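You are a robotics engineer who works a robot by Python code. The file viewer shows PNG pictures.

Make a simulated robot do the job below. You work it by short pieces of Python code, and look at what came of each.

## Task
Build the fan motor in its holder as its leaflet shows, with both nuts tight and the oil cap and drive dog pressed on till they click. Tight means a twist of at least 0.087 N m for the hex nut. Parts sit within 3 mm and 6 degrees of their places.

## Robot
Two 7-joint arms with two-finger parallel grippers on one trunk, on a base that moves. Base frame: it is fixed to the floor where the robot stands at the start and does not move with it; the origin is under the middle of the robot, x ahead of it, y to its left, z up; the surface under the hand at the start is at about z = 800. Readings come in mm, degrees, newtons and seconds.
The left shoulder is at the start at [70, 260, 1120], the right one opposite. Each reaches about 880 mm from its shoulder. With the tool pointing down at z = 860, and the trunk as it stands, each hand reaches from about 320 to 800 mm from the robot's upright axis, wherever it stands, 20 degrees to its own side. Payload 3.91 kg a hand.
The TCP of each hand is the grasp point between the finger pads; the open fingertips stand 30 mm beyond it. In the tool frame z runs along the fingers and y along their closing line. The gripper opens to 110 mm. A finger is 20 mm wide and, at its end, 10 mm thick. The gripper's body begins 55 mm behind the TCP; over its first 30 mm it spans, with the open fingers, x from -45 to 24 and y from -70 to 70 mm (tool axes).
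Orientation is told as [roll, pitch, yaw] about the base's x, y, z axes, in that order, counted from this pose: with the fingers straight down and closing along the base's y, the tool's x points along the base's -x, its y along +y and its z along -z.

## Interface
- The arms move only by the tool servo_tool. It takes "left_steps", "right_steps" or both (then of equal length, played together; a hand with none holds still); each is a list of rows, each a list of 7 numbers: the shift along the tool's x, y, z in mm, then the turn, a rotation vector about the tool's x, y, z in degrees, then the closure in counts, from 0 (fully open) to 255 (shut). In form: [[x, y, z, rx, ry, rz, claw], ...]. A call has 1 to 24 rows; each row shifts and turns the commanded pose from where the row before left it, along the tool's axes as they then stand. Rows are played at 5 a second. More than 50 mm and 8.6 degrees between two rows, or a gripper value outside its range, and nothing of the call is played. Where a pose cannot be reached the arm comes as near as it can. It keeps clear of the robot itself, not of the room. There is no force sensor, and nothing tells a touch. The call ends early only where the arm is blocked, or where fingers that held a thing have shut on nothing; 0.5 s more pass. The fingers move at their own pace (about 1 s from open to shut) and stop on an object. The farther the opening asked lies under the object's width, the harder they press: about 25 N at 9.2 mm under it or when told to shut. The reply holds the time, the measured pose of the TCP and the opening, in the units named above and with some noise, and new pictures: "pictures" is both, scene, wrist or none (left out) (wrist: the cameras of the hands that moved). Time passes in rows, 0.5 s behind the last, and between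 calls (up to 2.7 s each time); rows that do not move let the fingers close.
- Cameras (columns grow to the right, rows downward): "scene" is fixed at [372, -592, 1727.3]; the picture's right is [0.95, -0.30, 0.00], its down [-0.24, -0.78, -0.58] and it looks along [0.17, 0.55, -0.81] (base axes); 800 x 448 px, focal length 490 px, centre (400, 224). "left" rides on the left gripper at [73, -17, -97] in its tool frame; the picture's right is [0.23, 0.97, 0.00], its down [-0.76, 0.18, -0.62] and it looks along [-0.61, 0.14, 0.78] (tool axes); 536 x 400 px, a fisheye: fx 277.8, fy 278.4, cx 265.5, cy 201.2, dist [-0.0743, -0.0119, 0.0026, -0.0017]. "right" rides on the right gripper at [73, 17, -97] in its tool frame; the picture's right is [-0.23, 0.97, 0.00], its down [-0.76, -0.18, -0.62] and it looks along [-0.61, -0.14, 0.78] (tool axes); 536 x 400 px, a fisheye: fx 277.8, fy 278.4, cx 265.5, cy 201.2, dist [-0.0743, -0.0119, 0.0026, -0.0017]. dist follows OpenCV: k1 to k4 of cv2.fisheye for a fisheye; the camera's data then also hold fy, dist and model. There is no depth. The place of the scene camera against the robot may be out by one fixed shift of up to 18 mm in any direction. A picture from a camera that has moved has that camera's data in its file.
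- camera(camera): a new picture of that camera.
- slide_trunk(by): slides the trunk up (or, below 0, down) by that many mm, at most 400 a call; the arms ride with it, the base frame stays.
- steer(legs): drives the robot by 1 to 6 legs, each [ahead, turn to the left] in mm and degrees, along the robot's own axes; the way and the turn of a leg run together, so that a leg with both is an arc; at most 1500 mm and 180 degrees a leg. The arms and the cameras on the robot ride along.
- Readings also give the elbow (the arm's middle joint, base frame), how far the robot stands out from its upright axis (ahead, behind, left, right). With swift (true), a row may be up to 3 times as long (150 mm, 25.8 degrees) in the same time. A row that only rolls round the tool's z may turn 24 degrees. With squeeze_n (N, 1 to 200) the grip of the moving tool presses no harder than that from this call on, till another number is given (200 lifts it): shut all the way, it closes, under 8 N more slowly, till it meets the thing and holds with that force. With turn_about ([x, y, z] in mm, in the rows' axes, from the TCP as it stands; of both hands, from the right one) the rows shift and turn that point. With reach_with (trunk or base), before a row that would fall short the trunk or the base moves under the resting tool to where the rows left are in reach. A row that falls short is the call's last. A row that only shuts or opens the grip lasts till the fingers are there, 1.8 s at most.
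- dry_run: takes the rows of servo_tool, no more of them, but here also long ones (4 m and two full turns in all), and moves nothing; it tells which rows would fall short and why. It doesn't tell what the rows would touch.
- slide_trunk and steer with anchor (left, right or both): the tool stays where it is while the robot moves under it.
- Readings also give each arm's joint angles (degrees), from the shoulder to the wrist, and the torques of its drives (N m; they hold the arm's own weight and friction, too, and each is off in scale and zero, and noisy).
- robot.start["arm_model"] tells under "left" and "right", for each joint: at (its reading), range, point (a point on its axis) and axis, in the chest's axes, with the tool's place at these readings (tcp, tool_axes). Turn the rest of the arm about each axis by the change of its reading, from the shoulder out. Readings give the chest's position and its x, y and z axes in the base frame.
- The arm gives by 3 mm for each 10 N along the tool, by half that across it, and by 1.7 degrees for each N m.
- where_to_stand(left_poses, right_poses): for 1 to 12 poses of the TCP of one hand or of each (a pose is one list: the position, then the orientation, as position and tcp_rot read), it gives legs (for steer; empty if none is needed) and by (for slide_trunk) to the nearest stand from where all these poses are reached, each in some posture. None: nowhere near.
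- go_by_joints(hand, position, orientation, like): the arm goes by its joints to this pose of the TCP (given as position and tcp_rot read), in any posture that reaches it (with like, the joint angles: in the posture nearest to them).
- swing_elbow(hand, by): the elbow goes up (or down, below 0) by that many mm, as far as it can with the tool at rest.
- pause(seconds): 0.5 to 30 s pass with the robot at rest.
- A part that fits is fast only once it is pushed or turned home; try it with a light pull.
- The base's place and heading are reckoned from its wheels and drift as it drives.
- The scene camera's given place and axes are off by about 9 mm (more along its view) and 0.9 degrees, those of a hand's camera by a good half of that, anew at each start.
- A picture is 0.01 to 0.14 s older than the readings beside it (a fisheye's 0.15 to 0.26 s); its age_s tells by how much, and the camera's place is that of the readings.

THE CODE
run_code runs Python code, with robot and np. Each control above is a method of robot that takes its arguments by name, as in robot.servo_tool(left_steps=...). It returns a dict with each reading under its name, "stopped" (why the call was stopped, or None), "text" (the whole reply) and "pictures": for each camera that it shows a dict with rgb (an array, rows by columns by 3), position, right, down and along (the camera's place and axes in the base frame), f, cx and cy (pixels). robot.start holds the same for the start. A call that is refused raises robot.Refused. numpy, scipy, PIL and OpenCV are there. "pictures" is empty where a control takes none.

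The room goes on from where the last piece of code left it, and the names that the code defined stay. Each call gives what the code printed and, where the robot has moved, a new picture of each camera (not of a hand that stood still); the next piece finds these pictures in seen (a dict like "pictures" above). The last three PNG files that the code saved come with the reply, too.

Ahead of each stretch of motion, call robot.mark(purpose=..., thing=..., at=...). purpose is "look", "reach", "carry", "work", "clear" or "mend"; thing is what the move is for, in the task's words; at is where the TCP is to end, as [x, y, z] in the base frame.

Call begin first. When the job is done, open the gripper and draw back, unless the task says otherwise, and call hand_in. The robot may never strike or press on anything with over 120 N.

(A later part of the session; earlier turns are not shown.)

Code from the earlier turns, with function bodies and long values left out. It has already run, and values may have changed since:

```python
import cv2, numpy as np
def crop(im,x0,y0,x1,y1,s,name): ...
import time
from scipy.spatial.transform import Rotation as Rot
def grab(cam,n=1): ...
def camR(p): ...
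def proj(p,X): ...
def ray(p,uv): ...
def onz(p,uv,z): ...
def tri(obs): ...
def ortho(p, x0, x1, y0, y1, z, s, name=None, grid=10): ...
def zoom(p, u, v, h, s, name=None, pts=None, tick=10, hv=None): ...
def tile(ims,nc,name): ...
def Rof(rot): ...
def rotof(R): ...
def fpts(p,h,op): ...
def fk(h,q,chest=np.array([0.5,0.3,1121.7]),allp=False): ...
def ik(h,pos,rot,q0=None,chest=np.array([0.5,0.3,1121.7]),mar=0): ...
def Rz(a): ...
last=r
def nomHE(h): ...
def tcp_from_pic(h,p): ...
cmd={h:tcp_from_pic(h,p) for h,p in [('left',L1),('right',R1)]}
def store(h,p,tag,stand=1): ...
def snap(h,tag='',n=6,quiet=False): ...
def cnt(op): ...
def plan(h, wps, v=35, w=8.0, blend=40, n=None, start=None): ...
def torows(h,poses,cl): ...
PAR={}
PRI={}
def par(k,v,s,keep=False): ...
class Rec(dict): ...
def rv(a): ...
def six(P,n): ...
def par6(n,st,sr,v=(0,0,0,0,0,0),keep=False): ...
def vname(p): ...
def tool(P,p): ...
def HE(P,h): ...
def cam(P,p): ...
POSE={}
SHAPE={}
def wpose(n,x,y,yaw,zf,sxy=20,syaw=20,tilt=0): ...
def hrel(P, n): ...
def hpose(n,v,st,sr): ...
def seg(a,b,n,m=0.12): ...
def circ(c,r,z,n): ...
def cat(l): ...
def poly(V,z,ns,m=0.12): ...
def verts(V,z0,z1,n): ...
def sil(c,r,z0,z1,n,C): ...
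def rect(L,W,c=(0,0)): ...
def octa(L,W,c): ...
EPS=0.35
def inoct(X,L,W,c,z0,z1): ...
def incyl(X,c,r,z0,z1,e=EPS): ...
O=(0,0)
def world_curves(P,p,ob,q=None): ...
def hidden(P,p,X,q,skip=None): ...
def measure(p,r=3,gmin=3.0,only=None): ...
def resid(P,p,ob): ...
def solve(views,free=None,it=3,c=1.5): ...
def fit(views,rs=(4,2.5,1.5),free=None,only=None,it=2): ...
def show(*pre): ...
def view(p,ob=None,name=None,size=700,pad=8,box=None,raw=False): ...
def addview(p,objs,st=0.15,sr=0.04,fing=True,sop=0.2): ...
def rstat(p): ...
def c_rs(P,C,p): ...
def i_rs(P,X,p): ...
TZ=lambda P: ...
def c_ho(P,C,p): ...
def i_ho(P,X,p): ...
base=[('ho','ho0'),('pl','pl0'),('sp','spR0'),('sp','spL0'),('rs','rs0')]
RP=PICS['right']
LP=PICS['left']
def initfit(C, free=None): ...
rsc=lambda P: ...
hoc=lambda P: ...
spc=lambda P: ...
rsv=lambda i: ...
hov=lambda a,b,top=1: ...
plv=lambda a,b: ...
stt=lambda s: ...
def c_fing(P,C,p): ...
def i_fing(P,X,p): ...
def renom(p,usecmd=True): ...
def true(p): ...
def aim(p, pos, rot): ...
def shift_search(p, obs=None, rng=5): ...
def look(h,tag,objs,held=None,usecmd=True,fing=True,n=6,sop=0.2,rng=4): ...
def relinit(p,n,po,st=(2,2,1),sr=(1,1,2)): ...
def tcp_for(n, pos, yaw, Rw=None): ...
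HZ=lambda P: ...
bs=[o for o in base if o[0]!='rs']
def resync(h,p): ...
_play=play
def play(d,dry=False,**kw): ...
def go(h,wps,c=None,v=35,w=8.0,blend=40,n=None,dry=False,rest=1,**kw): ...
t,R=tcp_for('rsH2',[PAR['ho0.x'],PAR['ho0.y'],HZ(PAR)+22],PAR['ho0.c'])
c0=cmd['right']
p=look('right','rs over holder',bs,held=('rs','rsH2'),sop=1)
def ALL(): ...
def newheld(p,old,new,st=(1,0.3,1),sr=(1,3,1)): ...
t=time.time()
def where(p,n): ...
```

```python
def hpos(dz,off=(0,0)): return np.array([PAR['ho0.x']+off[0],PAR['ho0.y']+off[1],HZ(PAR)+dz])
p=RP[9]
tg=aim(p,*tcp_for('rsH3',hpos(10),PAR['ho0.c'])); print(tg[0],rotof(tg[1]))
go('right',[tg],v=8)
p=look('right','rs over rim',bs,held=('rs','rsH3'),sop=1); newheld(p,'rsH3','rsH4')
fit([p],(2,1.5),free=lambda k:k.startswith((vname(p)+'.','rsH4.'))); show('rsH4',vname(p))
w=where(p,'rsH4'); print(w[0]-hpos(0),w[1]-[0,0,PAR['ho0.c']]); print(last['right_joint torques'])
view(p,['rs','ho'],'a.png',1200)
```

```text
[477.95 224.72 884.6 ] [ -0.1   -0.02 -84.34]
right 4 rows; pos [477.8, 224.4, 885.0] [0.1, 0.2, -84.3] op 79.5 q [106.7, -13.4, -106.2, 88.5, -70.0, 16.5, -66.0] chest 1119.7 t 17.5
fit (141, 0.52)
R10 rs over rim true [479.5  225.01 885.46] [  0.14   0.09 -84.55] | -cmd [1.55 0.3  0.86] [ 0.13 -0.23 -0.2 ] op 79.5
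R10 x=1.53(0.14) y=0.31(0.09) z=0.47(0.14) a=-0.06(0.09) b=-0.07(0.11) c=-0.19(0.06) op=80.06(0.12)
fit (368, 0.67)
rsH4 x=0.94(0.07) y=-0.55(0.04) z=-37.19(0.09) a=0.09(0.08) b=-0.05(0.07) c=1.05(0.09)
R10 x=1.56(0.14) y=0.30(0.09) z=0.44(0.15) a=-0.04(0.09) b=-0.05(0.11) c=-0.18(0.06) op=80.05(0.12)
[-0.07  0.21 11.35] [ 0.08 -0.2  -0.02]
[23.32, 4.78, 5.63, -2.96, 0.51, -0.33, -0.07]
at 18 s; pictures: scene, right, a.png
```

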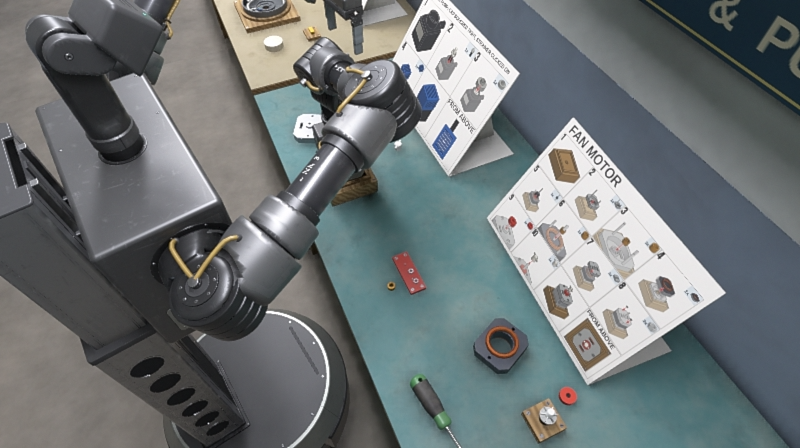

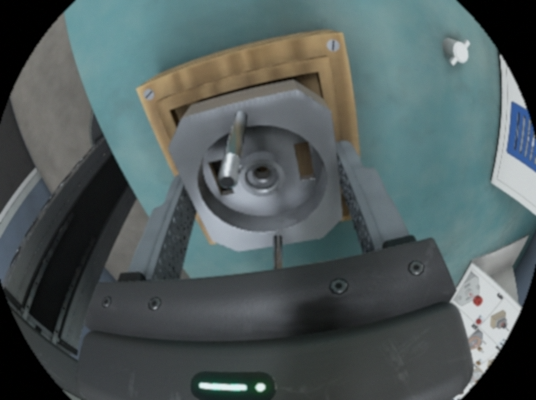

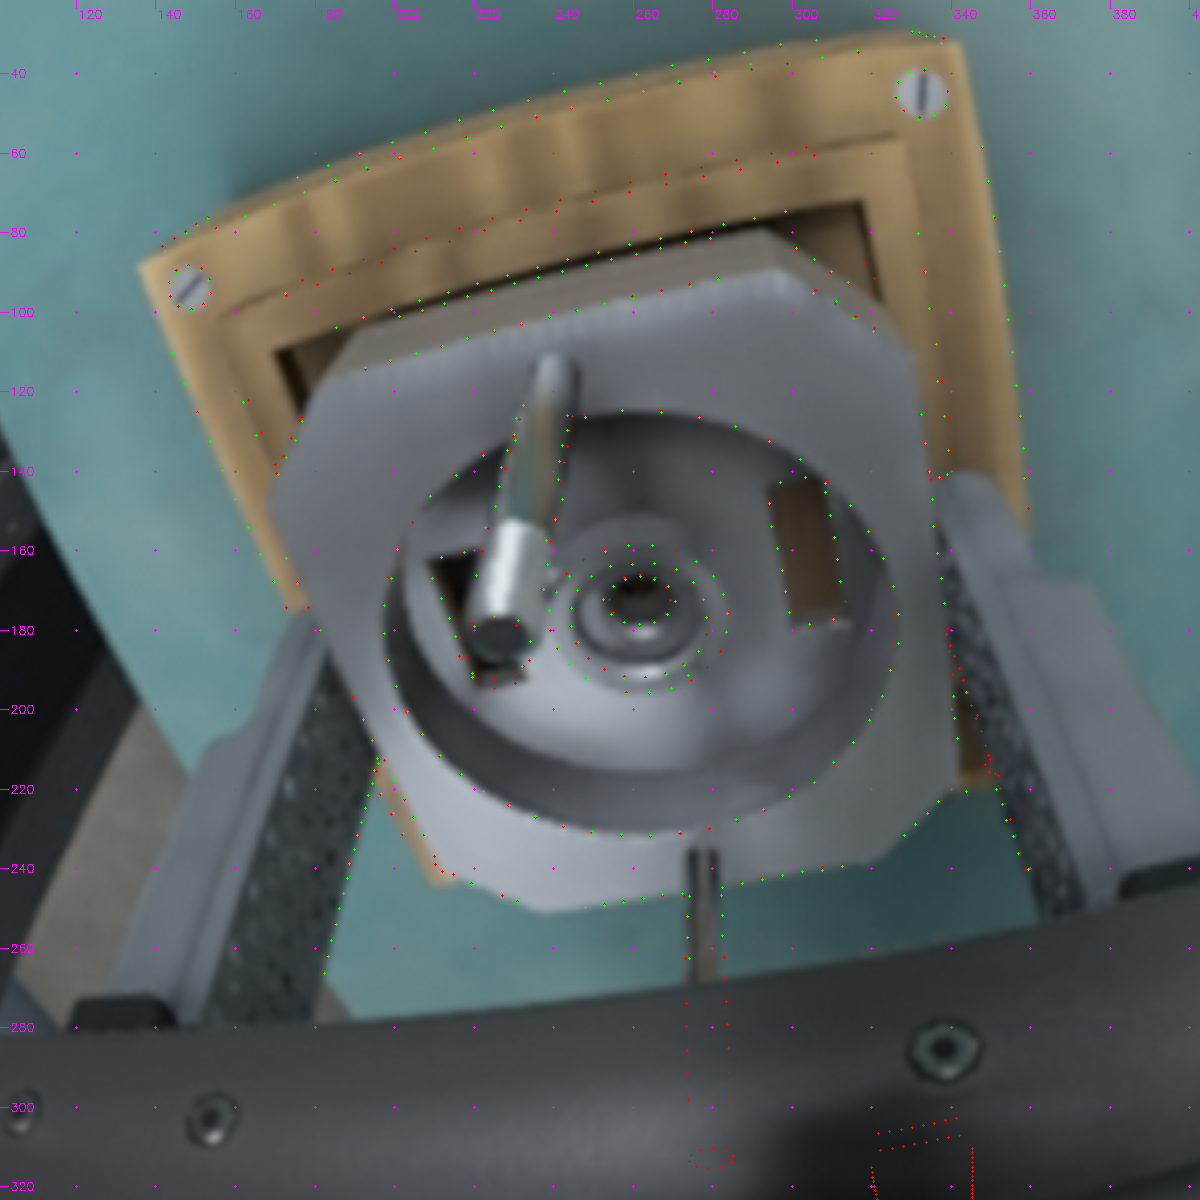

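```python
def step(p,dpos,dyaw=0,v=4,rest=1,c=None,**kw):
    h=p['h']; c0=cmd[h]; return go(h,[(c0[0]+np.array(dpos,float),Rz(dyaw)@c0[1])],v=v,rest=rest,c=c,**kw)
HN=[0]
def lookheld(h,tag,objs,sh,old,st=(1,0.3,1),sr=(1,3,1),rs=(2.5,2,1.5),usecmd=True):
    p=look(h,tag,objs,held=(sh,old),sop=1,usecmd=usecmd); new=sh+'_'+vname(p); newheld(p,old,new,st,sr)
    fit([p],rs,free=lambda k:k.startswith((vname(p)+'.',new+'.'))); show(new,vname(p))
    w=where(p,new); print('part vs holder',w[0]-hpos(0),w[1]-[0,0,PAR['ho0.c']],'tq',last[h+'_joint torques']); p['held']=new
    return p
step(p,[0.05,-0.2,-10.5])
p=lookheld('right','rs in',bs,'rs','rsH4')
view(p,['rs','ho'],'a.png',1000)
```

```text
right 6 rows; pos [478.1, 224.1, 879.1] [0.0, 0.3, -84.3] op 79.5 q [105.8, -13.4, -106.8, 88.3, -69.6, 15.8, -66.1] chest 1119.8 t 18.8
fit (162, 0.87)
R11 rs in true [479.82 225.06 877.9 ] [  0.03   0.19 -84.59] | -cmd [1.82 0.54 3.8 ] [ 0.23 -0.1  -0.24] op 79.5
R11 x=1.74(0.13) y=0.47(0.08) z=0.88(0.14) a=-0.10(0.08) b=-0.09(0.11) c=-0.30(0.05) op=80.08(0.12)
fit (372, 0.84)
rs_R11 x=1.04(0.07) y=-0.53(0.04) z=-37.30(0.09) a=0.33(0.09) b=-0.16(0.07) c=0.95(0.10)
R11 x=1.72(0.13) y=0.49(0.08) z=0.91(0.14) a=-0.10(0.08) b=-0.10(0.11) c=-0.30(0.05) op=80.12(0.12)
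part vs holder [0.18 0.24 3.76] [ 0.06 -0.36 -0.17] tq [19.47, 2.49, 3.33, -1.47, 0.21, 0.04, -0.05]
at 19 s; pictures: scene, right, a.png
```

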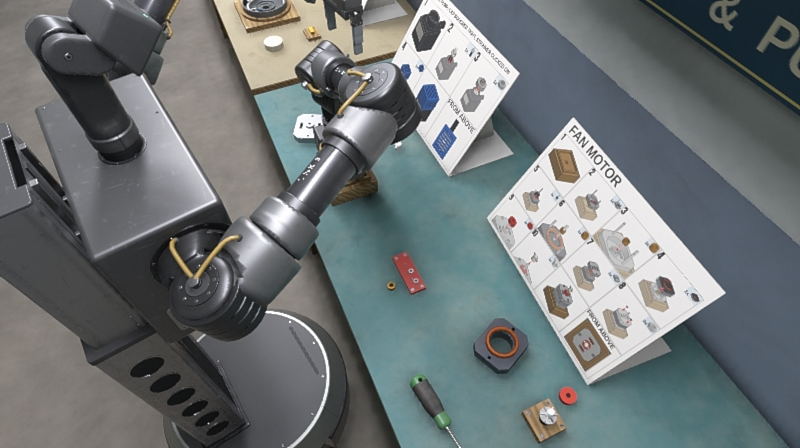

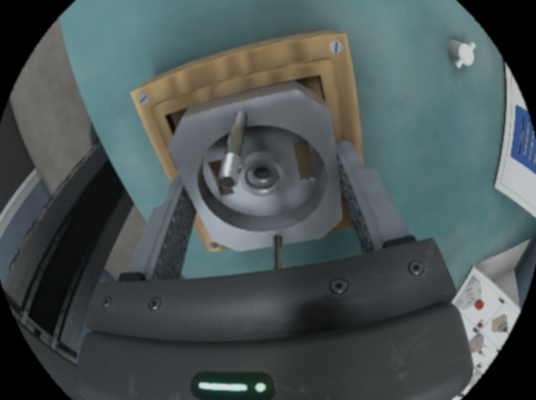

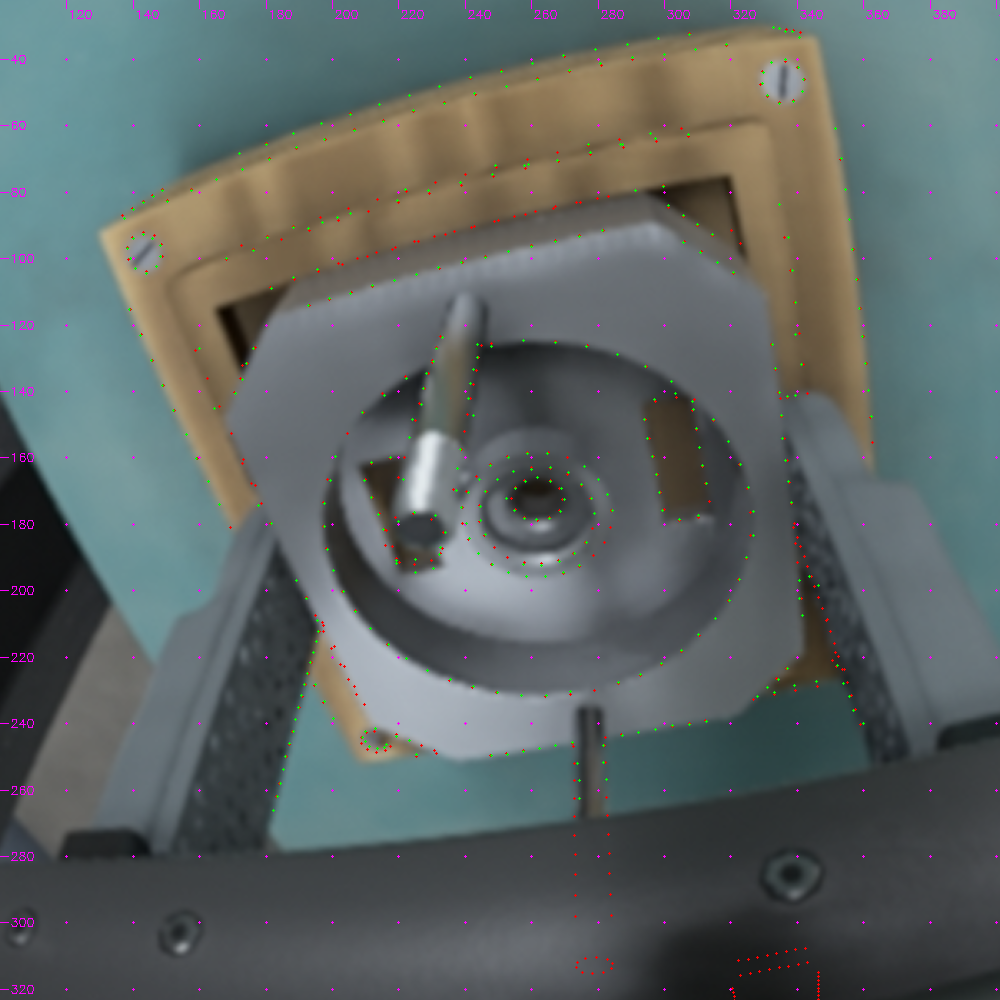

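```python
# fingertip contact on the rim fixes the height datum
for h in ['left','right']:
    par('fg'+h+'.z',-2.2,0.1); PAR['he'+h+'.z']-=2.2
PAR['table']+=2.2
for k in list(PAR):
    if k.startswith(('rsH','rs_R')) and k.endswith('.z'): PAR[k]+=2.2; PRI[k]=(PRI[k][0]+2.2,3)
c0=cmd['right']
robot.mark(purpose='clear',thing='rear end shield',at=(c0[0]+[0,0,75]).tolist())
a=(c0[0]+[0,0,2.8],c0[1])
ps=[a,a]+plan('right',[(c0[0]+[0,0,75],c0[1])],start=a,v=30); ps.append(ps[-1])
play({'right':(ps,[255,cnt(98)])})
wpose('rs2',PAR['ho0.x'],PAR['ho0.y'],PAR['ho0.c'],lambda P:HZ(P)+P['rs2.z'],sxy=1,syaw=1,tilt=1); par('rs2.z',0,3)
W=bs+[('rs','rs2')]
p=look('right','rs placed',W)
fit(ALL(),(2,1.5)); show('heright','table','ho0','rs2','HO','RS',vname(p))
view(p,['rs','ho'],'a.png',1200)
```

```text
right 8 rows; pos [478.2, 223.5, 949.0] [0.0, 0.3, -84.3] op 97.5 q [115.6, -12.5, -104.9, 89.3, -69.2, 25.1, -65.3] chest 1119.4 t 20.9
fit (431, 0.8)
R12 rs placed true [480.37 224.42 949.18] [  0.12  -0.   -84.43] | -cmd [ 2.38 -0.1   0.08] [ 0.04 -0.22 -0.08] op 97.5
R12 x=1.53(0.11) y=-0.04(0.12) z=-0.37(0.12) a=-0.25(0.07) b=-0.18(0.06) c=-0.11(0.05) op=97.53(0.07)
fit (5197, 0.57)
heright x=5.47(0.24) y=2.93(0.18) z=-3.24(0.23) a=0.04(0.07) b=-0.04(0.10) c=-0.42(0.06)
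table =799.51(0.36)
ho0 x=478.39(0.28) y=223.77(0.28) c=-83.30(0.06)
rs2 x=478.58(0.28) y=224.13(0.31) c=-84.06(0.12) a=0.29(0.17) b=0.12(0.14) z=1.19(0.37)
HO L=132.41(0.20) W=120.48(0.18) H=39.20(0.22) l=93.49(0.19) w=80.69(0.22) h=47.03(0.27) t=7.19(0.09) hr=8.16(0.10) sx=59.09(0.09) sy=53.19(0.09) sr=3.51(0.03)
RS L=91.88(0.10) W=79.99(0.09) c=13.01(0.04) H=19.29(0.14) r=33.41(0.04) fl=4.06(0.15) br=12.01(0.03) bz=12.58(0.15) cr=9.32(0.04) cz=7.30(0.16) hr=4.20(0.04) sl=23.58(0.08) sw=7.89(0.05) sy=24.01(0.03) sx=38.13(0.06) sr=2.66(0.02) sz=71.60(0.21)
R12 x=0.94(0.32) y=-0.44(0.32) z=-0.05(0.30) a=-0.01(0.10) b=-0.07(0.10) c=-0.07(0.07) op=97.53(0.10)
at 21 s; pictures: scene, right, a.png
```

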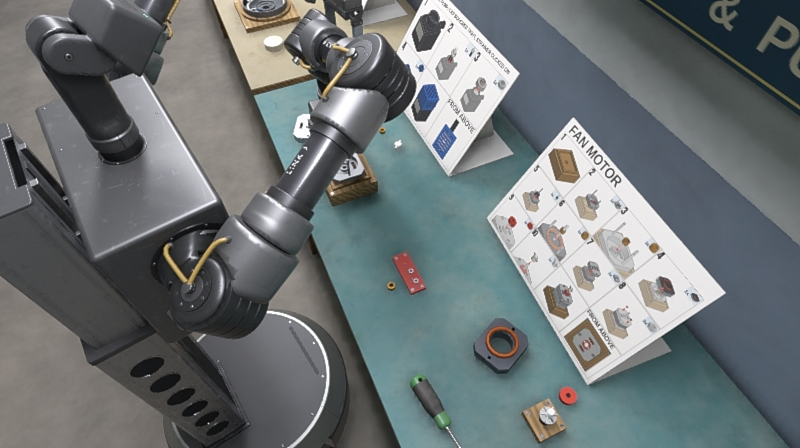

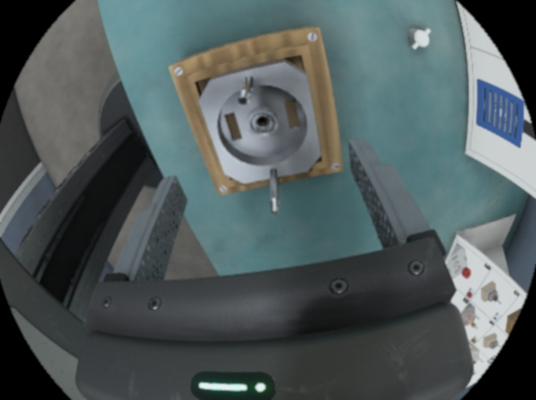

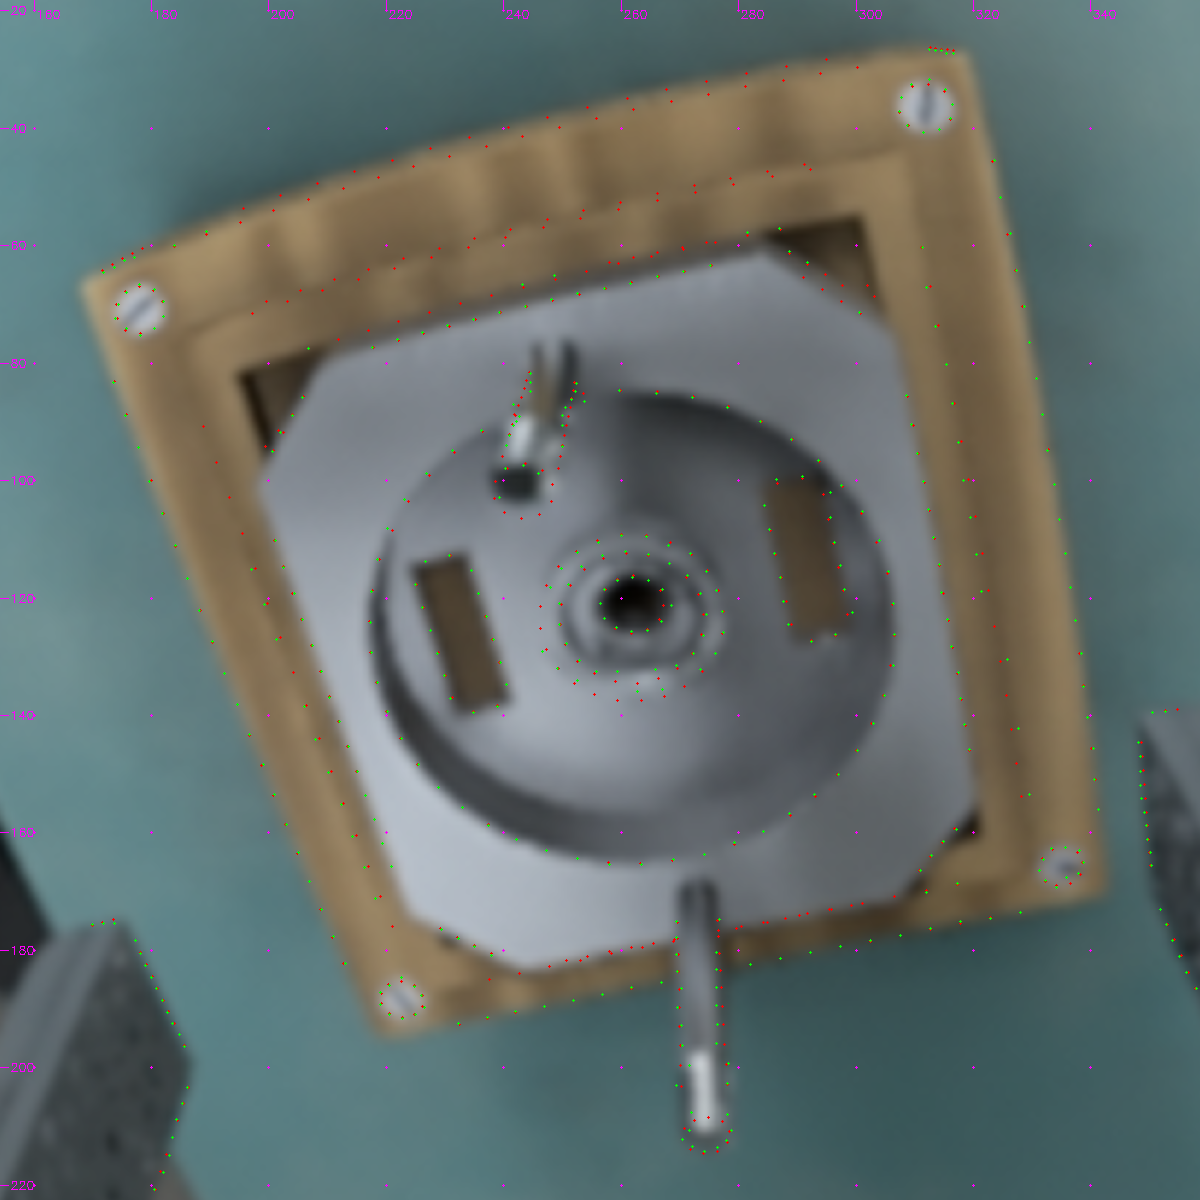

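```python
wp=[([510,130,975],[0,0,-95]),([668,-295,940],[0,0,-150])]
go('right',wp+[([668,-295,835],[0,0,-150])],dry=True,v=45)
robot.mark(purpose='reach',thing='stator',at=[668,-295,940])
go('right',wp,c=0,v=45,blend=60)
pR=snap('right','over stator'); renom(pR)
wp=[([615,362,925],[0,0,-30])]
go('left',wp+[([620,362,833],[0,0,-30])],dry=True)
robot.mark(purpose='reach',thing='first brass bush',at=[620,362,833])
go('left',wp,c=cnt(45))
p=look('left','over spL',W,rng=5)
crop(pR['rgb'],130,0,400,230,4.5,'a.png'); view(p,['spL0'],'b.png',600)
```

```text
18 rows: every row is in reach
right 16 rows; pos [669.1, -297.1, 939.8] [-0.4, 0.1, -150.2] op 109.5 q [127.5, 57.7, -130.3, 103.7, -78.1, 17.0, -61.9] chest 1119.5 t 24.6
R13 over stator tcp [ 669.71 -295.    939.38] [  -0.43    0.12 -150.19] | err [ 1.71 -0.   -0.62] [ 0.43  0.12 -0.19] op 109.5
12 rows: every row is in reach
left 9 rows; pos [615.0, 361.9, 924.6] [0.0, 0.0, -30.1] op 44.6 q [114.1, 11.9, -127.3, 77.3, -63.6, 29.8, 107.4] chest 1119.4 t 26.7
fit (313, 0.69)
L2 over spL true [613.76 361.74 924.93] [  0.01  -0.03 -29.98] | -cmd [-1.24 -0.26 -0.07] [-0.01 -0.03  0.02] op 44.6
L2 x=-1.21(0.21) y=-0.37(0.13) z=0.24(0.19) a=-0.01(0.05) b=-0.01(0.08) c=0.12(0.04) op=45.18(0.09)
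at 27 s; pictures: scene, right, left, a.png, b.png
```

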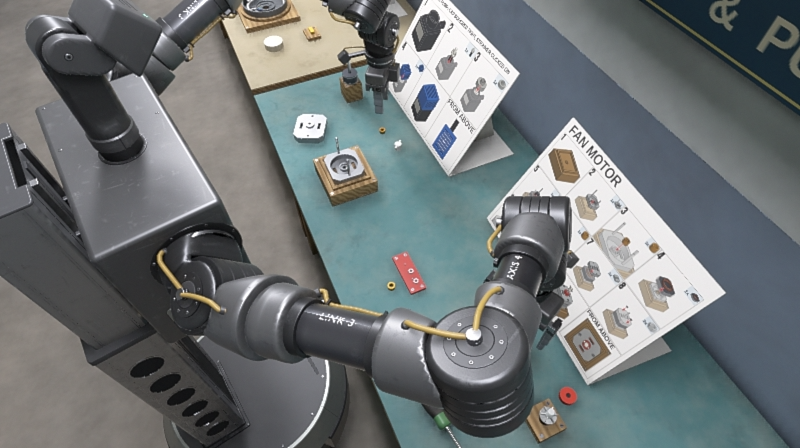

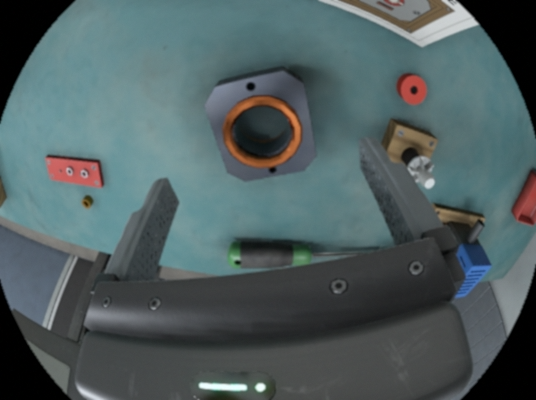

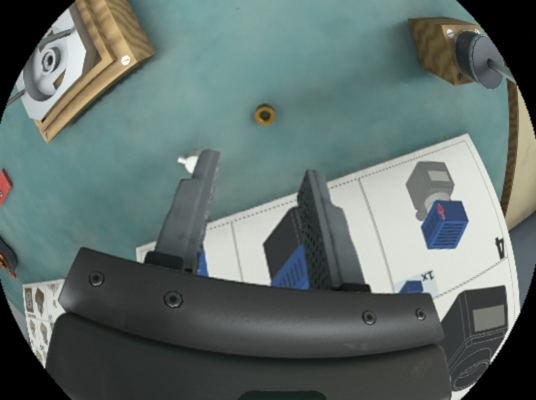

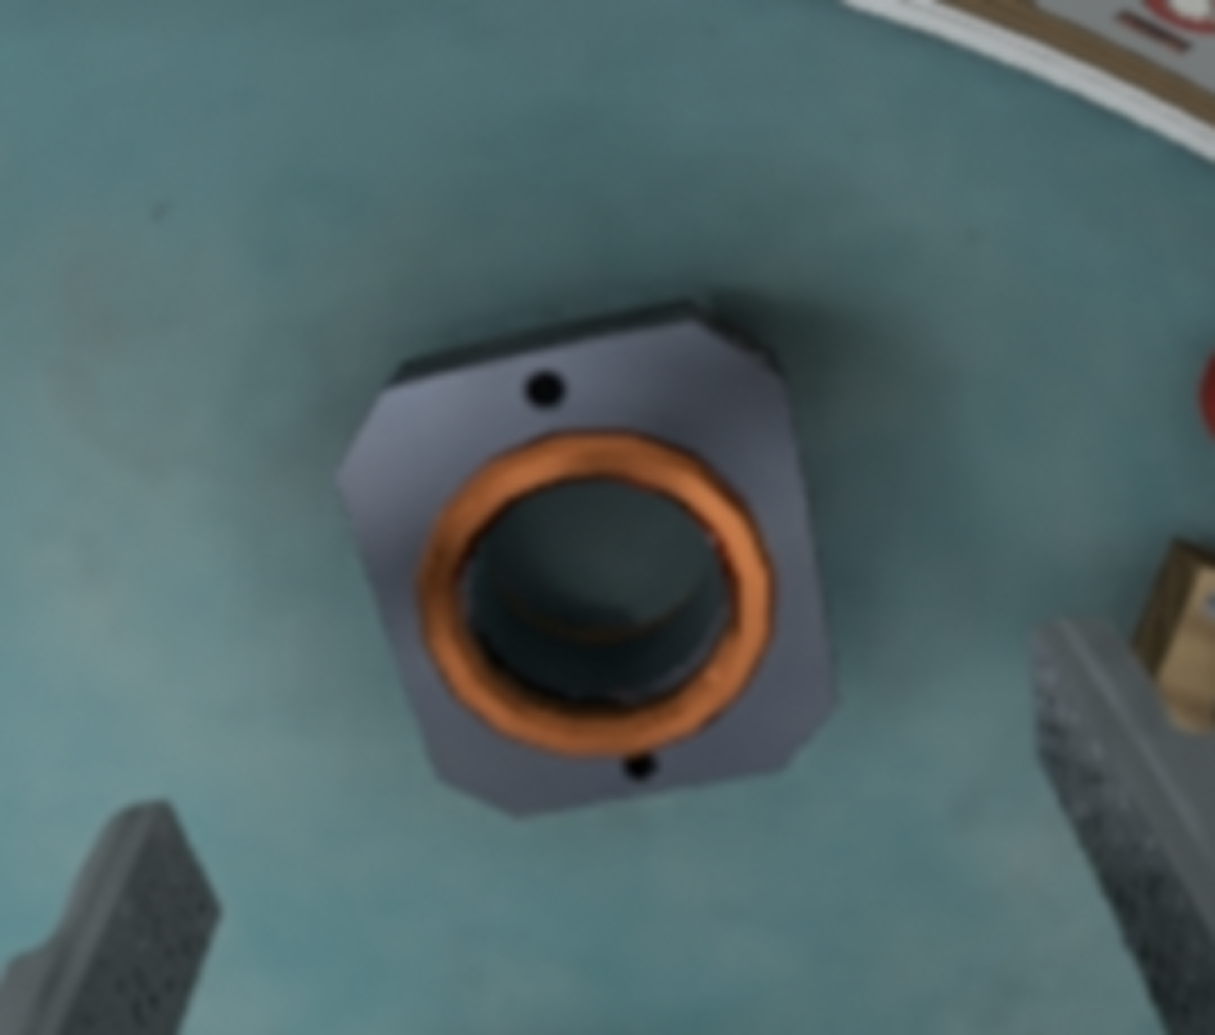

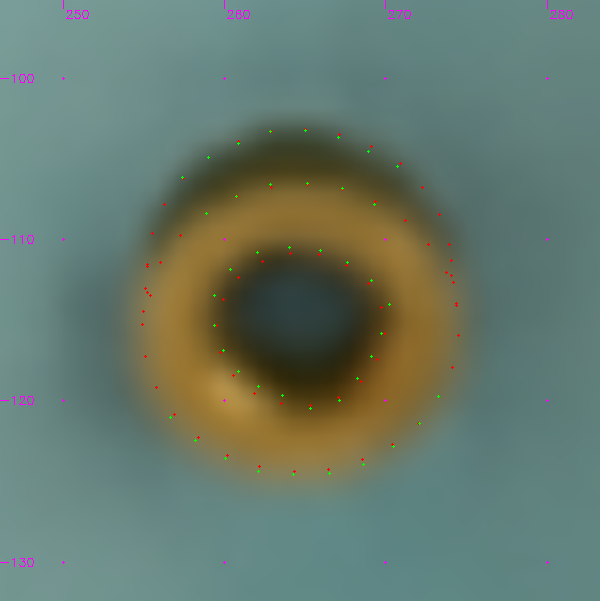

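```python
# stator
for k,v,s in [('L',92,0.5),('W',80,0.5),('c',13,0.5),('H',22,3),('z0',6,2),('hr',3.2,0.6),('R',26,2),('r',4,1),('zc',3,2)]: par('ST.'+k,v,s)
def torus_sil(R,r,z,C,sg,n):
    X,T=circ(O,R,z,n); v=X-C; v/=np.linalg.norm(v,axis=1,keepdims=True); N=np.cross(T,v); N/=np.linalg.norm(N,axis=1,keepdims=True)
    return X-sg*r*N,T
def c_st(P,C,p):
    g=lambda k:P['ST.'+k]; V=octa(g('L'),g('W'),g('c'))
    return dict(top=poly(V,g('H'),[14,4]),bot=poly(V,0,[14,4]),holes=cat([circ((s*P['RS.sx'],0),g('hr'),g('H'),14) for s in(-1,1)]),co=torus_sil(g('R'),g('r'),g('H')+g('zc'),C,1,24),ci=torus_sil(g('R'),g('r'),g('H')+g('zc'),C,-1,12))
def i_st(P,X,p):
    g=lambda k:P['ST.'+k]; rr=np.hypot(X[...,0],X[...,1])
    return (inoct(X,g('L'),g('W'),g('c'),0,g('H'))&(rr>21.5))|(np.hypot(rr-g('R'),np.abs(X[...,2]-g('H')/2)-g('H')/2-g('zc'))<g('r')-EPS)
SHAPE['st']=(c_st,i_st)
addview(pR,W,0.7,0.12)
q=cam(PAR,pR); a=onz(q,np.array([250.7,86.0]),828); b=onz(q,np.array([271.5,169.5]),828); print(a,b,np.linalg.norm(a-b))
wpose('st0',*((a+b)/2)[:2],np.degrees(np.arctan2(*(b-a)[1::-1])),lambda P:P['table']+P['ST.z0'])
# oil cap
for k,v,s in [('r',15,2),('h',5,1),('H',12,3)]: par('OC.'+k,v,s)
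SHAPE['oc']=(lambda P,C,p:dict(top=circ(O,P['OC.r'],P['OC.H'],40),hole=circ(O,P['OC.h'],P['OC.H'],18),bot=circ(O,P['OC.r'],0,40),sil=sil(O,P['OC.r'],0,P['OC.H'],3,C)),lambda P,X,p:incyl(X,O,P['OC.r'],0,P['OC.H'])&~incyl(X,O,P['OC.h'],-9,99,-EPS))
a=onz(q,np.array([414.5,91]),812); print('oc',a); wpose('oc0',a[0],a[1],0,TZ,syaw=0)
for nm,obs in [('rotor top',[(LP[0],(444.6,151.4)),(LP[1],(326,149)),(LP[2],(487,62))]),('shaft top',[(LP[0],(465,174.5)),(LP[1],(337,175))]),('dog',[(LP[0],(270.1,124)),(LP[1],(145.5,90)),(RP[9],(452,52))]),('fs',[(LP[0],(404,26.5)),(LP[1],(307.5,5)),(RP[1],(503.5,122.5))])]:
    print(nm,tri([(cam(PAR,p),np.array(u)) for p,u in obs]))
tile([zoom(LP[2],465,50,60,6),zoom(LP[1],320,135,45,8),zoom(RP[11],462,53,20,18),zoom(LP[2],190,162,20,18)],2,'a.png')
```

```text
[ 691.02 -277.79  828.  ] [ 621.72 -316.62  828.  ] 79.44341724240978
oc [ 740.12 -419.91  812.  ]
rotor top (array([ 260.53, -156.24, 1784.18]), [[1390.3, -90.3], [2988.7, -48.7], [208.7, -145.9]])
shaft top (array([ 139.95,  -38.2 , 1857.29]), [[803.6, -92.4], [6203.4, -658.6]])
dog (array([ 399.97,   24.77, 1383.33]), [[339.0, 329.8], [985.4, 333.1], [-218.5, 402.4]])
fs (array([ 366.63, -210.88, 1473.85]), [[811.4, 576.5], [590.3, 374.0], [279.3, -394.5]])
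at 27 s; pictures: a.png
```

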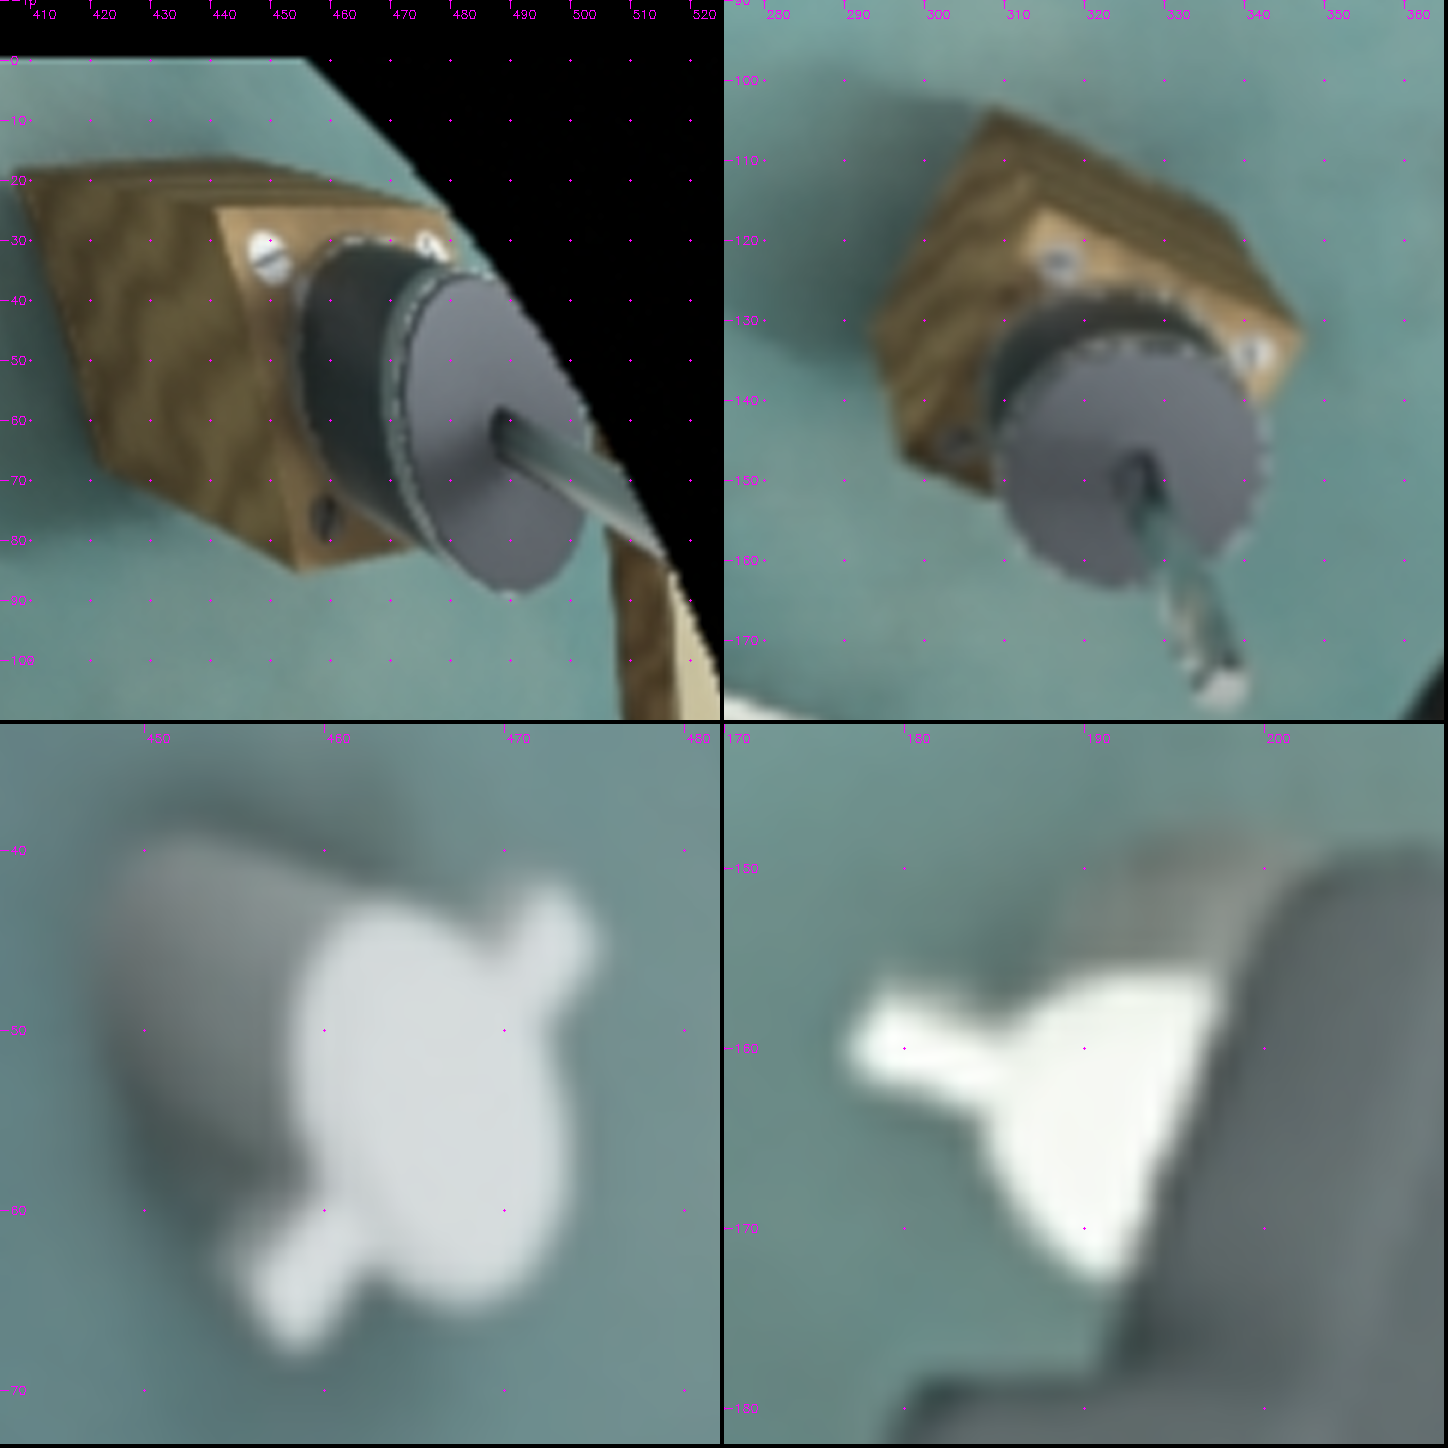

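```python
wpose('sta0',PAR['st0.x']+2,PAR['st0.y']+1,PAR['st0.c'],lambda P:P['table']+P['ST.z0']); del POSE['st0']
par6('st0',[3,3,0.2],[0.03,0.03,0.4]); solve(ALL(),it=2); show('st0','heleft','L2')
for nm,obs in [('rotor top',[(LP[0],(444.6,151.4)),(LP[1],(326,149)),(LP[2],(488,62))]),('shaft top',[(LP[0],(465,174.5)),(LP[1],(337,175))]),('dog',[(LP[0],(270.1,124)),(LP[1],(145.5,90)),(RP[11],(466,54))]),('fs',[(LP[0],(404,26.5)),(LP[1],(307.5,5)),(RP[1],(503.5,122.5))]),
  ('c0',[(LP[1],(314.5,116)),(LP[2],(441,25))]),('c1',[(LP[1],(297,147)),(LP[2],(454.5,85))]),('c2',[(LP[1],(347.5,132.5)),(LP[0],(451.5,132))]),('fh',[(LP[0],(419,44.8)),(LP[1],(325.5,27.3))])]:
    print(nm,tri([(cam(PAR,p),np.array(u)) for p,u in obs]))
```

```text
st0 x=-23.54(1.08) y=-13.92(1.57) z=-0.03(0.20) a=0.03(0.03) b=-0.03(0.03) c=-6.28(0.17)
heleft x=5.00(0.33) y=0.00(0.27) z=1.44(0.33) a=-0.60(0.09) b=0.35(0.14) c=-0.12(0.08)
L2 x=-0.68(0.44) y=0.11(0.45) z=-0.06(0.46) a=-0.04(0.09) b=-0.05(0.10) c=0.05(0.08) op=45.20(0.09)
rotor top (array([568.05, 533.03, 887.9 ]), [[-3.1, 2.5], [1.0, -1.9], [2.9, -3.5]])
shaft top (array([562.76, 525.15, 956.61]), [[-0.3, 2.4], [1.1, -2.9]])
dog (array([630.8 , 296.97, 823.83]), [[-2.0, -0.8], [0.5, -0.7], [1.9, -2.6]])
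fs (array([428.23, 427.84, 827.61]), [[-1.9, 1.8], [1.0, -1.1], [0.8, -0.5]])
c0 (array([551.07, 509.24, 856.02]), [[-0.0, 0.2], [-0.2, -0.3]])
c1 (array([599.17, 514.58, 856.09]), [[-0.2, 0.3], [-0.1, -0.5]])
c2 (array([537.6 , 549.87, 870.9 ]), [[1.4, -3.5], [-0.4, 3.1]])
fh (array([441.16, 461.93, 828.3 ]), [[-0.4, 1.9], [1.1, -2.0]])
at 27 s; pictures: none, as the robot has not moved
```

```python
for p in (LP[0],RP[0]):
    p['rd']=robot.start; renom(p,False); par6(vname(p),0.7,0.12); PAR[vname(p)+'.op']=110
par6('st0',[3,3,0.2],[0.03,0.03,0.4])
for p in (LP[0],RP[0]):
    d=shift_search(p,base,5); print(d); v=vname(p); PAR[v+'.x']-=d[0]; PAR[v+'.y']-=d[1]
fit([LP[0],RP[0]],(3,2,1.5),free=lambda k:k.startswith(('st0.','L0.','R0.')))
d=shift_search(pR,[('pl','pl0'),('sp','spR0')],5); print(d)
for o in [('st','sta0'),('oc','oc0')]:
    pR['objs'].append(o); d=shift_search(pR,[o],6); print(d); PAR[o[1]+'.x']+=d[0]; PAR[o[1]+'.y']+=d[1]
fit([pR],(3,2),free=lambda k:k.startswith(('R13.','sta0.','ST.','oc0.','OC.')))
for p in RP[:2]: p['objs']+=[('st','sta0'),('oc','oc0')]
fit(ALL(),(2,1.5))
show('st0','LR','heleft','heright','table','ho0','rs2','HO','SP','spL0','ST','sta0','OC','oc0','L0','L1','L2','R0','R1','R13')
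for nm,obs in [('rotor top',[(LP[0],(444.6,151.4)),(LP[1],(326,149)),(LP[2],(488,62))]),('shaft top',[(LP[0],(465,174.5)),(LP[1],(337,175))]),('dog',[(LP[0],(270.1,124)),(LP[1],(145.5,90)),(RP[11],(466,54))]),('fs',[(LP[0],(404,26.5)),(LP[1],(307.5,5)),(RP[1],(503.5,122.5))]),
  ('c0',[(LP[1],(314.5,116)),(LP[2],(441,25))]),('c1',[(LP[1],(297,147)),(LP[2],(454.5,85))]),('c2',[(LP[1],(347.5,132.5)),(LP[0],(451.5,132))]),('fh',[(LP[0],(419,44.8)),(LP[1],(325.5,27.3))])]:
    print(nm,tri([(cam(PAR,p),np.array(u)) for p,u in obs]))
tile([view(pR,'st'),view(RP[1],'st'),view(RP[0],'st'),view(LP[2],'ho')],2,'a.png')
```

```text
[-0.5  0.5  0. ]
[ 1. -1.  0.]
fit (850, 0.53)
[-2.5  4.5  0. ]
[-1.5 -0.5  0. ]
[-0.5  0.   0. ]
fit (357, 0.53)
fit (6079, 0.56)
st0 x=-0.26(0.77) y=-1.83(1.06) z=0.04(0.19) a=0.01(0.03) b=-0.01(0.03) c=0.19(0.09)
LR x=-0.34(0.40) y=-0.30(0.40) z=-0.04(0.41) a=-0.00(0.05) b=-0.01(0.05) c=-0.01(0.05)
heleft x=5.19(0.31) y=-0.20(0.26) z=1.63(0.31) a=-0.62(0.09) b=0.24(0.13) c=-0.19(0.07)
heright x=5.62(0.23) y=3.02(0.17) z=-3.30(0.21) a=0.05(0.07) b=-0.22(0.09) c=-0.40(0.06)
table =799.55(0.33)
ho0 x=478.65(0.27) y=224.00(0.26) c=-83.38(0.06)
rs2 x=478.83(0.27) y=224.19(0.29) c=-84.32(0.11) a=-0.15(0.14) b=0.16(0.13) z=1.05(0.25)
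HO L=132.40(0.17) W=120.48(0.15) H=39.18(0.20) l=93.45(0.17) w=80.86(0.20) h=46.88(0.23) t=7.19(0.07) hr=8.15(0.10) sx=59.09(0.08) sy=53.20(0.08) sr=3.52(0.03)
SP r=7.94(0.06) h=4.24(0.09) H=9.12(0.13)
spL0 x=614.77(0.38) y=364.89(0.37) c=0.00(0.00)
ST L=92.02(0.20) W=79.82(0.20) c=13.09(0.17) H=22.93(0.33) z0=9.34(0.36) hr=3.05(0.08) R=26.12(0.12) r=3.41(0.11) zc=0.07(0.33)
sta0 x=658.97(0.41) y=-297.27(0.46) c=-150.50(0.14)
OC r=15.13(0.13) h=3.96(0.10) H=9.71(0.41)
oc0 x=740.40(0.56) y=-420.62(0.69) c=0.00(0.00)
L0 x=-0.05(0.60) y=-0.11(0.58) z=0.46(0.49) a=-0.02(0.08) b=-0.03(0.10) c=-0.04(0.09) op=110.01(0.14)
L1 x=-0.05(0.53) y=-0.68(0.51) z=-0.54(0.58) a=0.02(0.09) b=0.04(0.10) c=-0.01(0.08) op=109.98(0.14)
L2 x=-0.56(0.44) y=0.19(0.43) z=0.01(0.44) a=-0.03(0.08) b=-0.02(0.10) c=-0.06(0.07) op=45.26(0.09)
R0 x=0.04(0.60) y=0.01(0.58) z=0.01(0.49) a=0.11(0.07) b=-0.00(0.08) c=0.08(0.08) op=109.94(0.10)
R1 x=0.60(0.40) y=-0.35(0.39) z=-1.14(0.34) a=0.01(0.05) b=0.00(0.08) c=0.01(0.05) op=110.00(0.09)
R13 x=0.44(0.50) y=-0.73(0.48) z=-0.89(0.41) a=0.14(0.09) b=-0.14(0.10) c=0.06(0.07) op=109.49(0.10)
rotor top (array([573.46, 537.75, 879.8 ]), [[-0.0, -0.0], [0.0, -0.1], [0.2, 0.2]])
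shaft top (array([573.21, 537.06, 939.79]), [[0.1, -0.4], [-0.2, 0.4]])
dog (array([637.42, 293.46, 813.57]), [[0.3, 0.0], [-0.3, 0.2], [-0.4, 0.1]])
fs (array([430.37, 427.78, 826.57]), [[-0.1, 0.2], [-0.0, -0.1], [0.1, -0.1]])
c0 (array([551.29, 509.47, 855.99]), [[-0.0, 0.2], [-0.2, -0.3]])
c1 (array([599.44, 514.82, 856.13]), [[-0.2, 0.3], [-0.1, -0.5]])
c2 (array([546.15, 562.17, 850.36]), [[0.2, -0.4], [-0.1, 0.4]])
fh (array([443.68, 464.28, 819.16]), [[0.0, -0.0], [-0.0, 0.0]])
at 27 s; pictures: a.png
```

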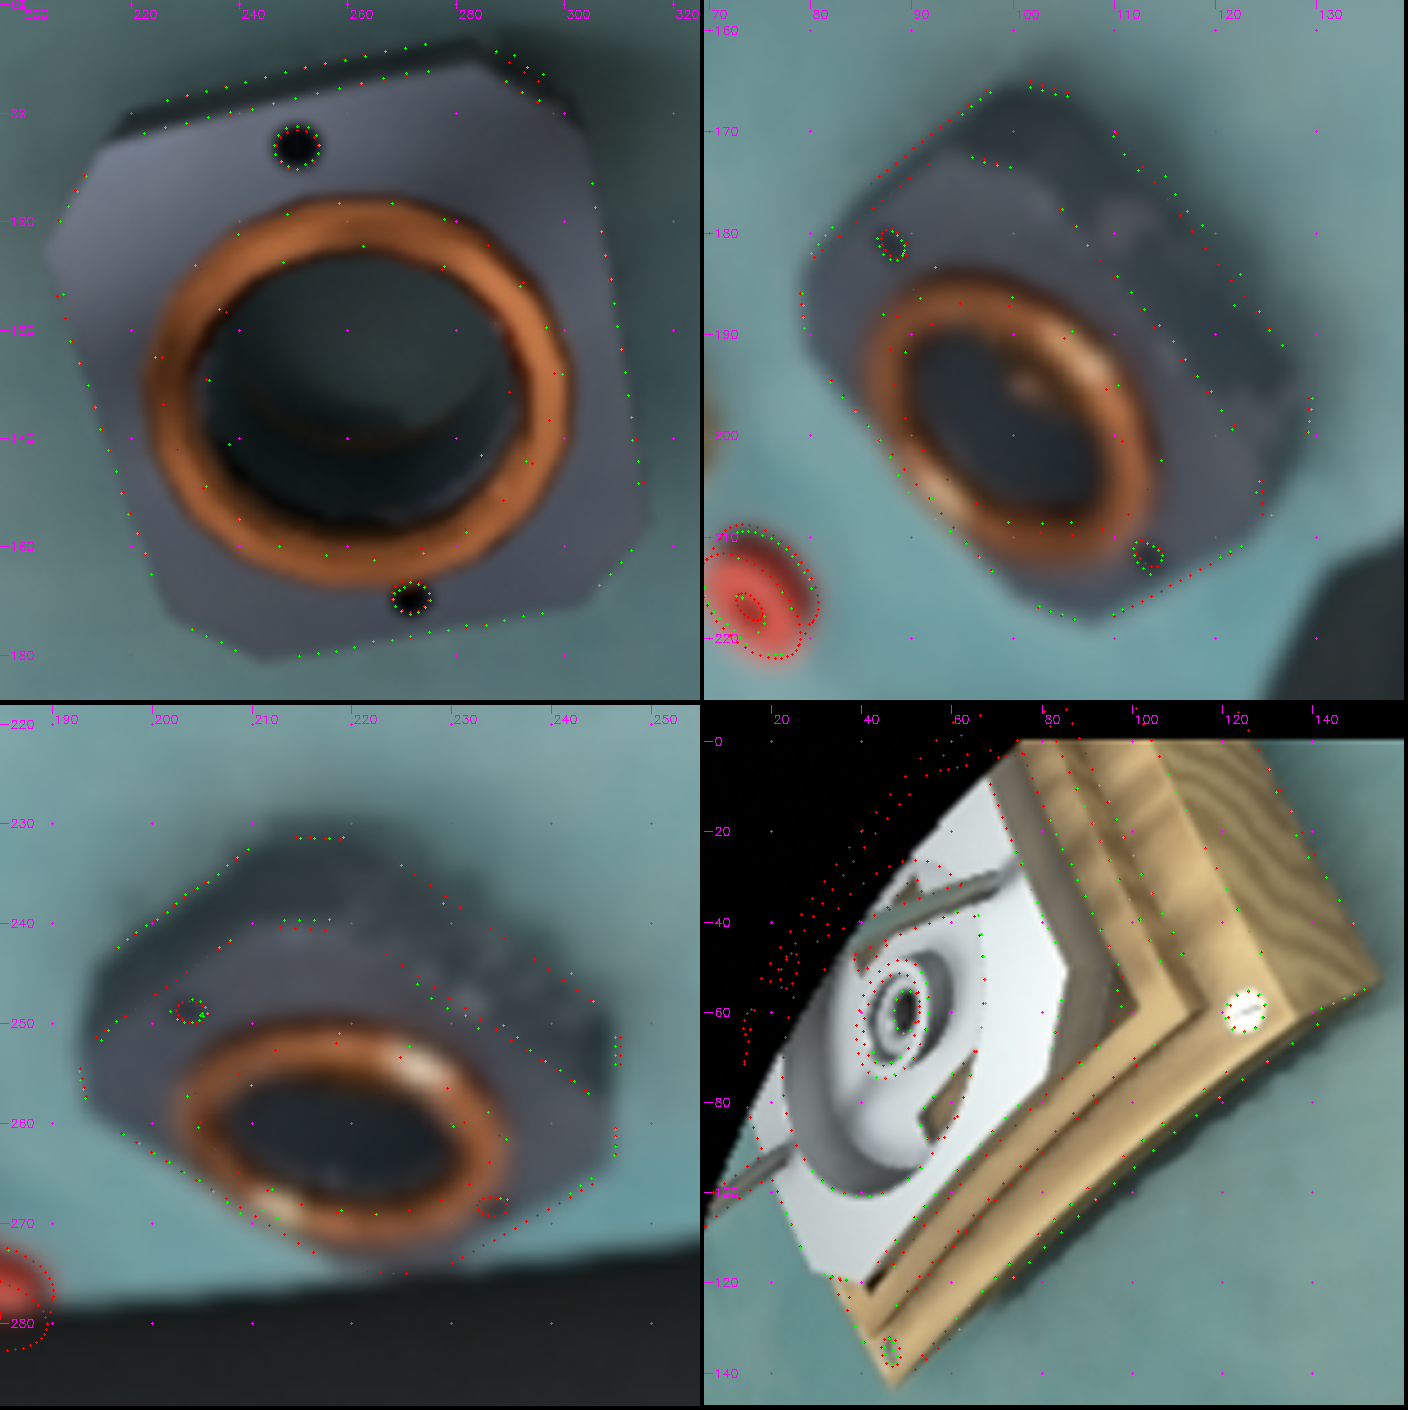

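```python
p=LP[2]
tg=aim(p,[PAR['spL0.x'],PAR['spL0.y'],PAR['table']+34.8],[0,0,-40]); print(tg[0])
robot.mark(purpose='reach',thing='first brass bush',at=tg[0].tolist())
go('left',[tg],c=cnt(30),v=25)
p=look('left','at spL',W)
print(true(p)[0]-[PAR['spL0.x'],PAR['spL0.y'],PAR['table']+30])
view(p,None,'a.png',900,box=(260,175,70))
```

```text
[615.78 364.92 834.48]
left 7 rows; pos [615.2, 363.8, 834.0] [-0.1, 0.3, -40.0] op 29.8 q [103.8, 12.2, -127.2, 74.9, -60.0, 21.7, 97.1] chest 1122.5 t 28.4
fit (206, 1.0)
L3 at spL true [614.29 365.18 833.87] [ -0.12   0.02 -39.96] | -cmd [-1.48  0.26 -0.61] [-0.12  0.04 -0.1 ] op 29.8
L3 x=-0.84(0.10) y=1.18(0.09) z=-0.19(0.14) a=-0.18(0.06) b=-0.16(0.08) c=0.01(0.04) op=30.28(0.10)
[-0.48  0.29  4.32]
at 28 s; pictures: scene, left, a.png
```

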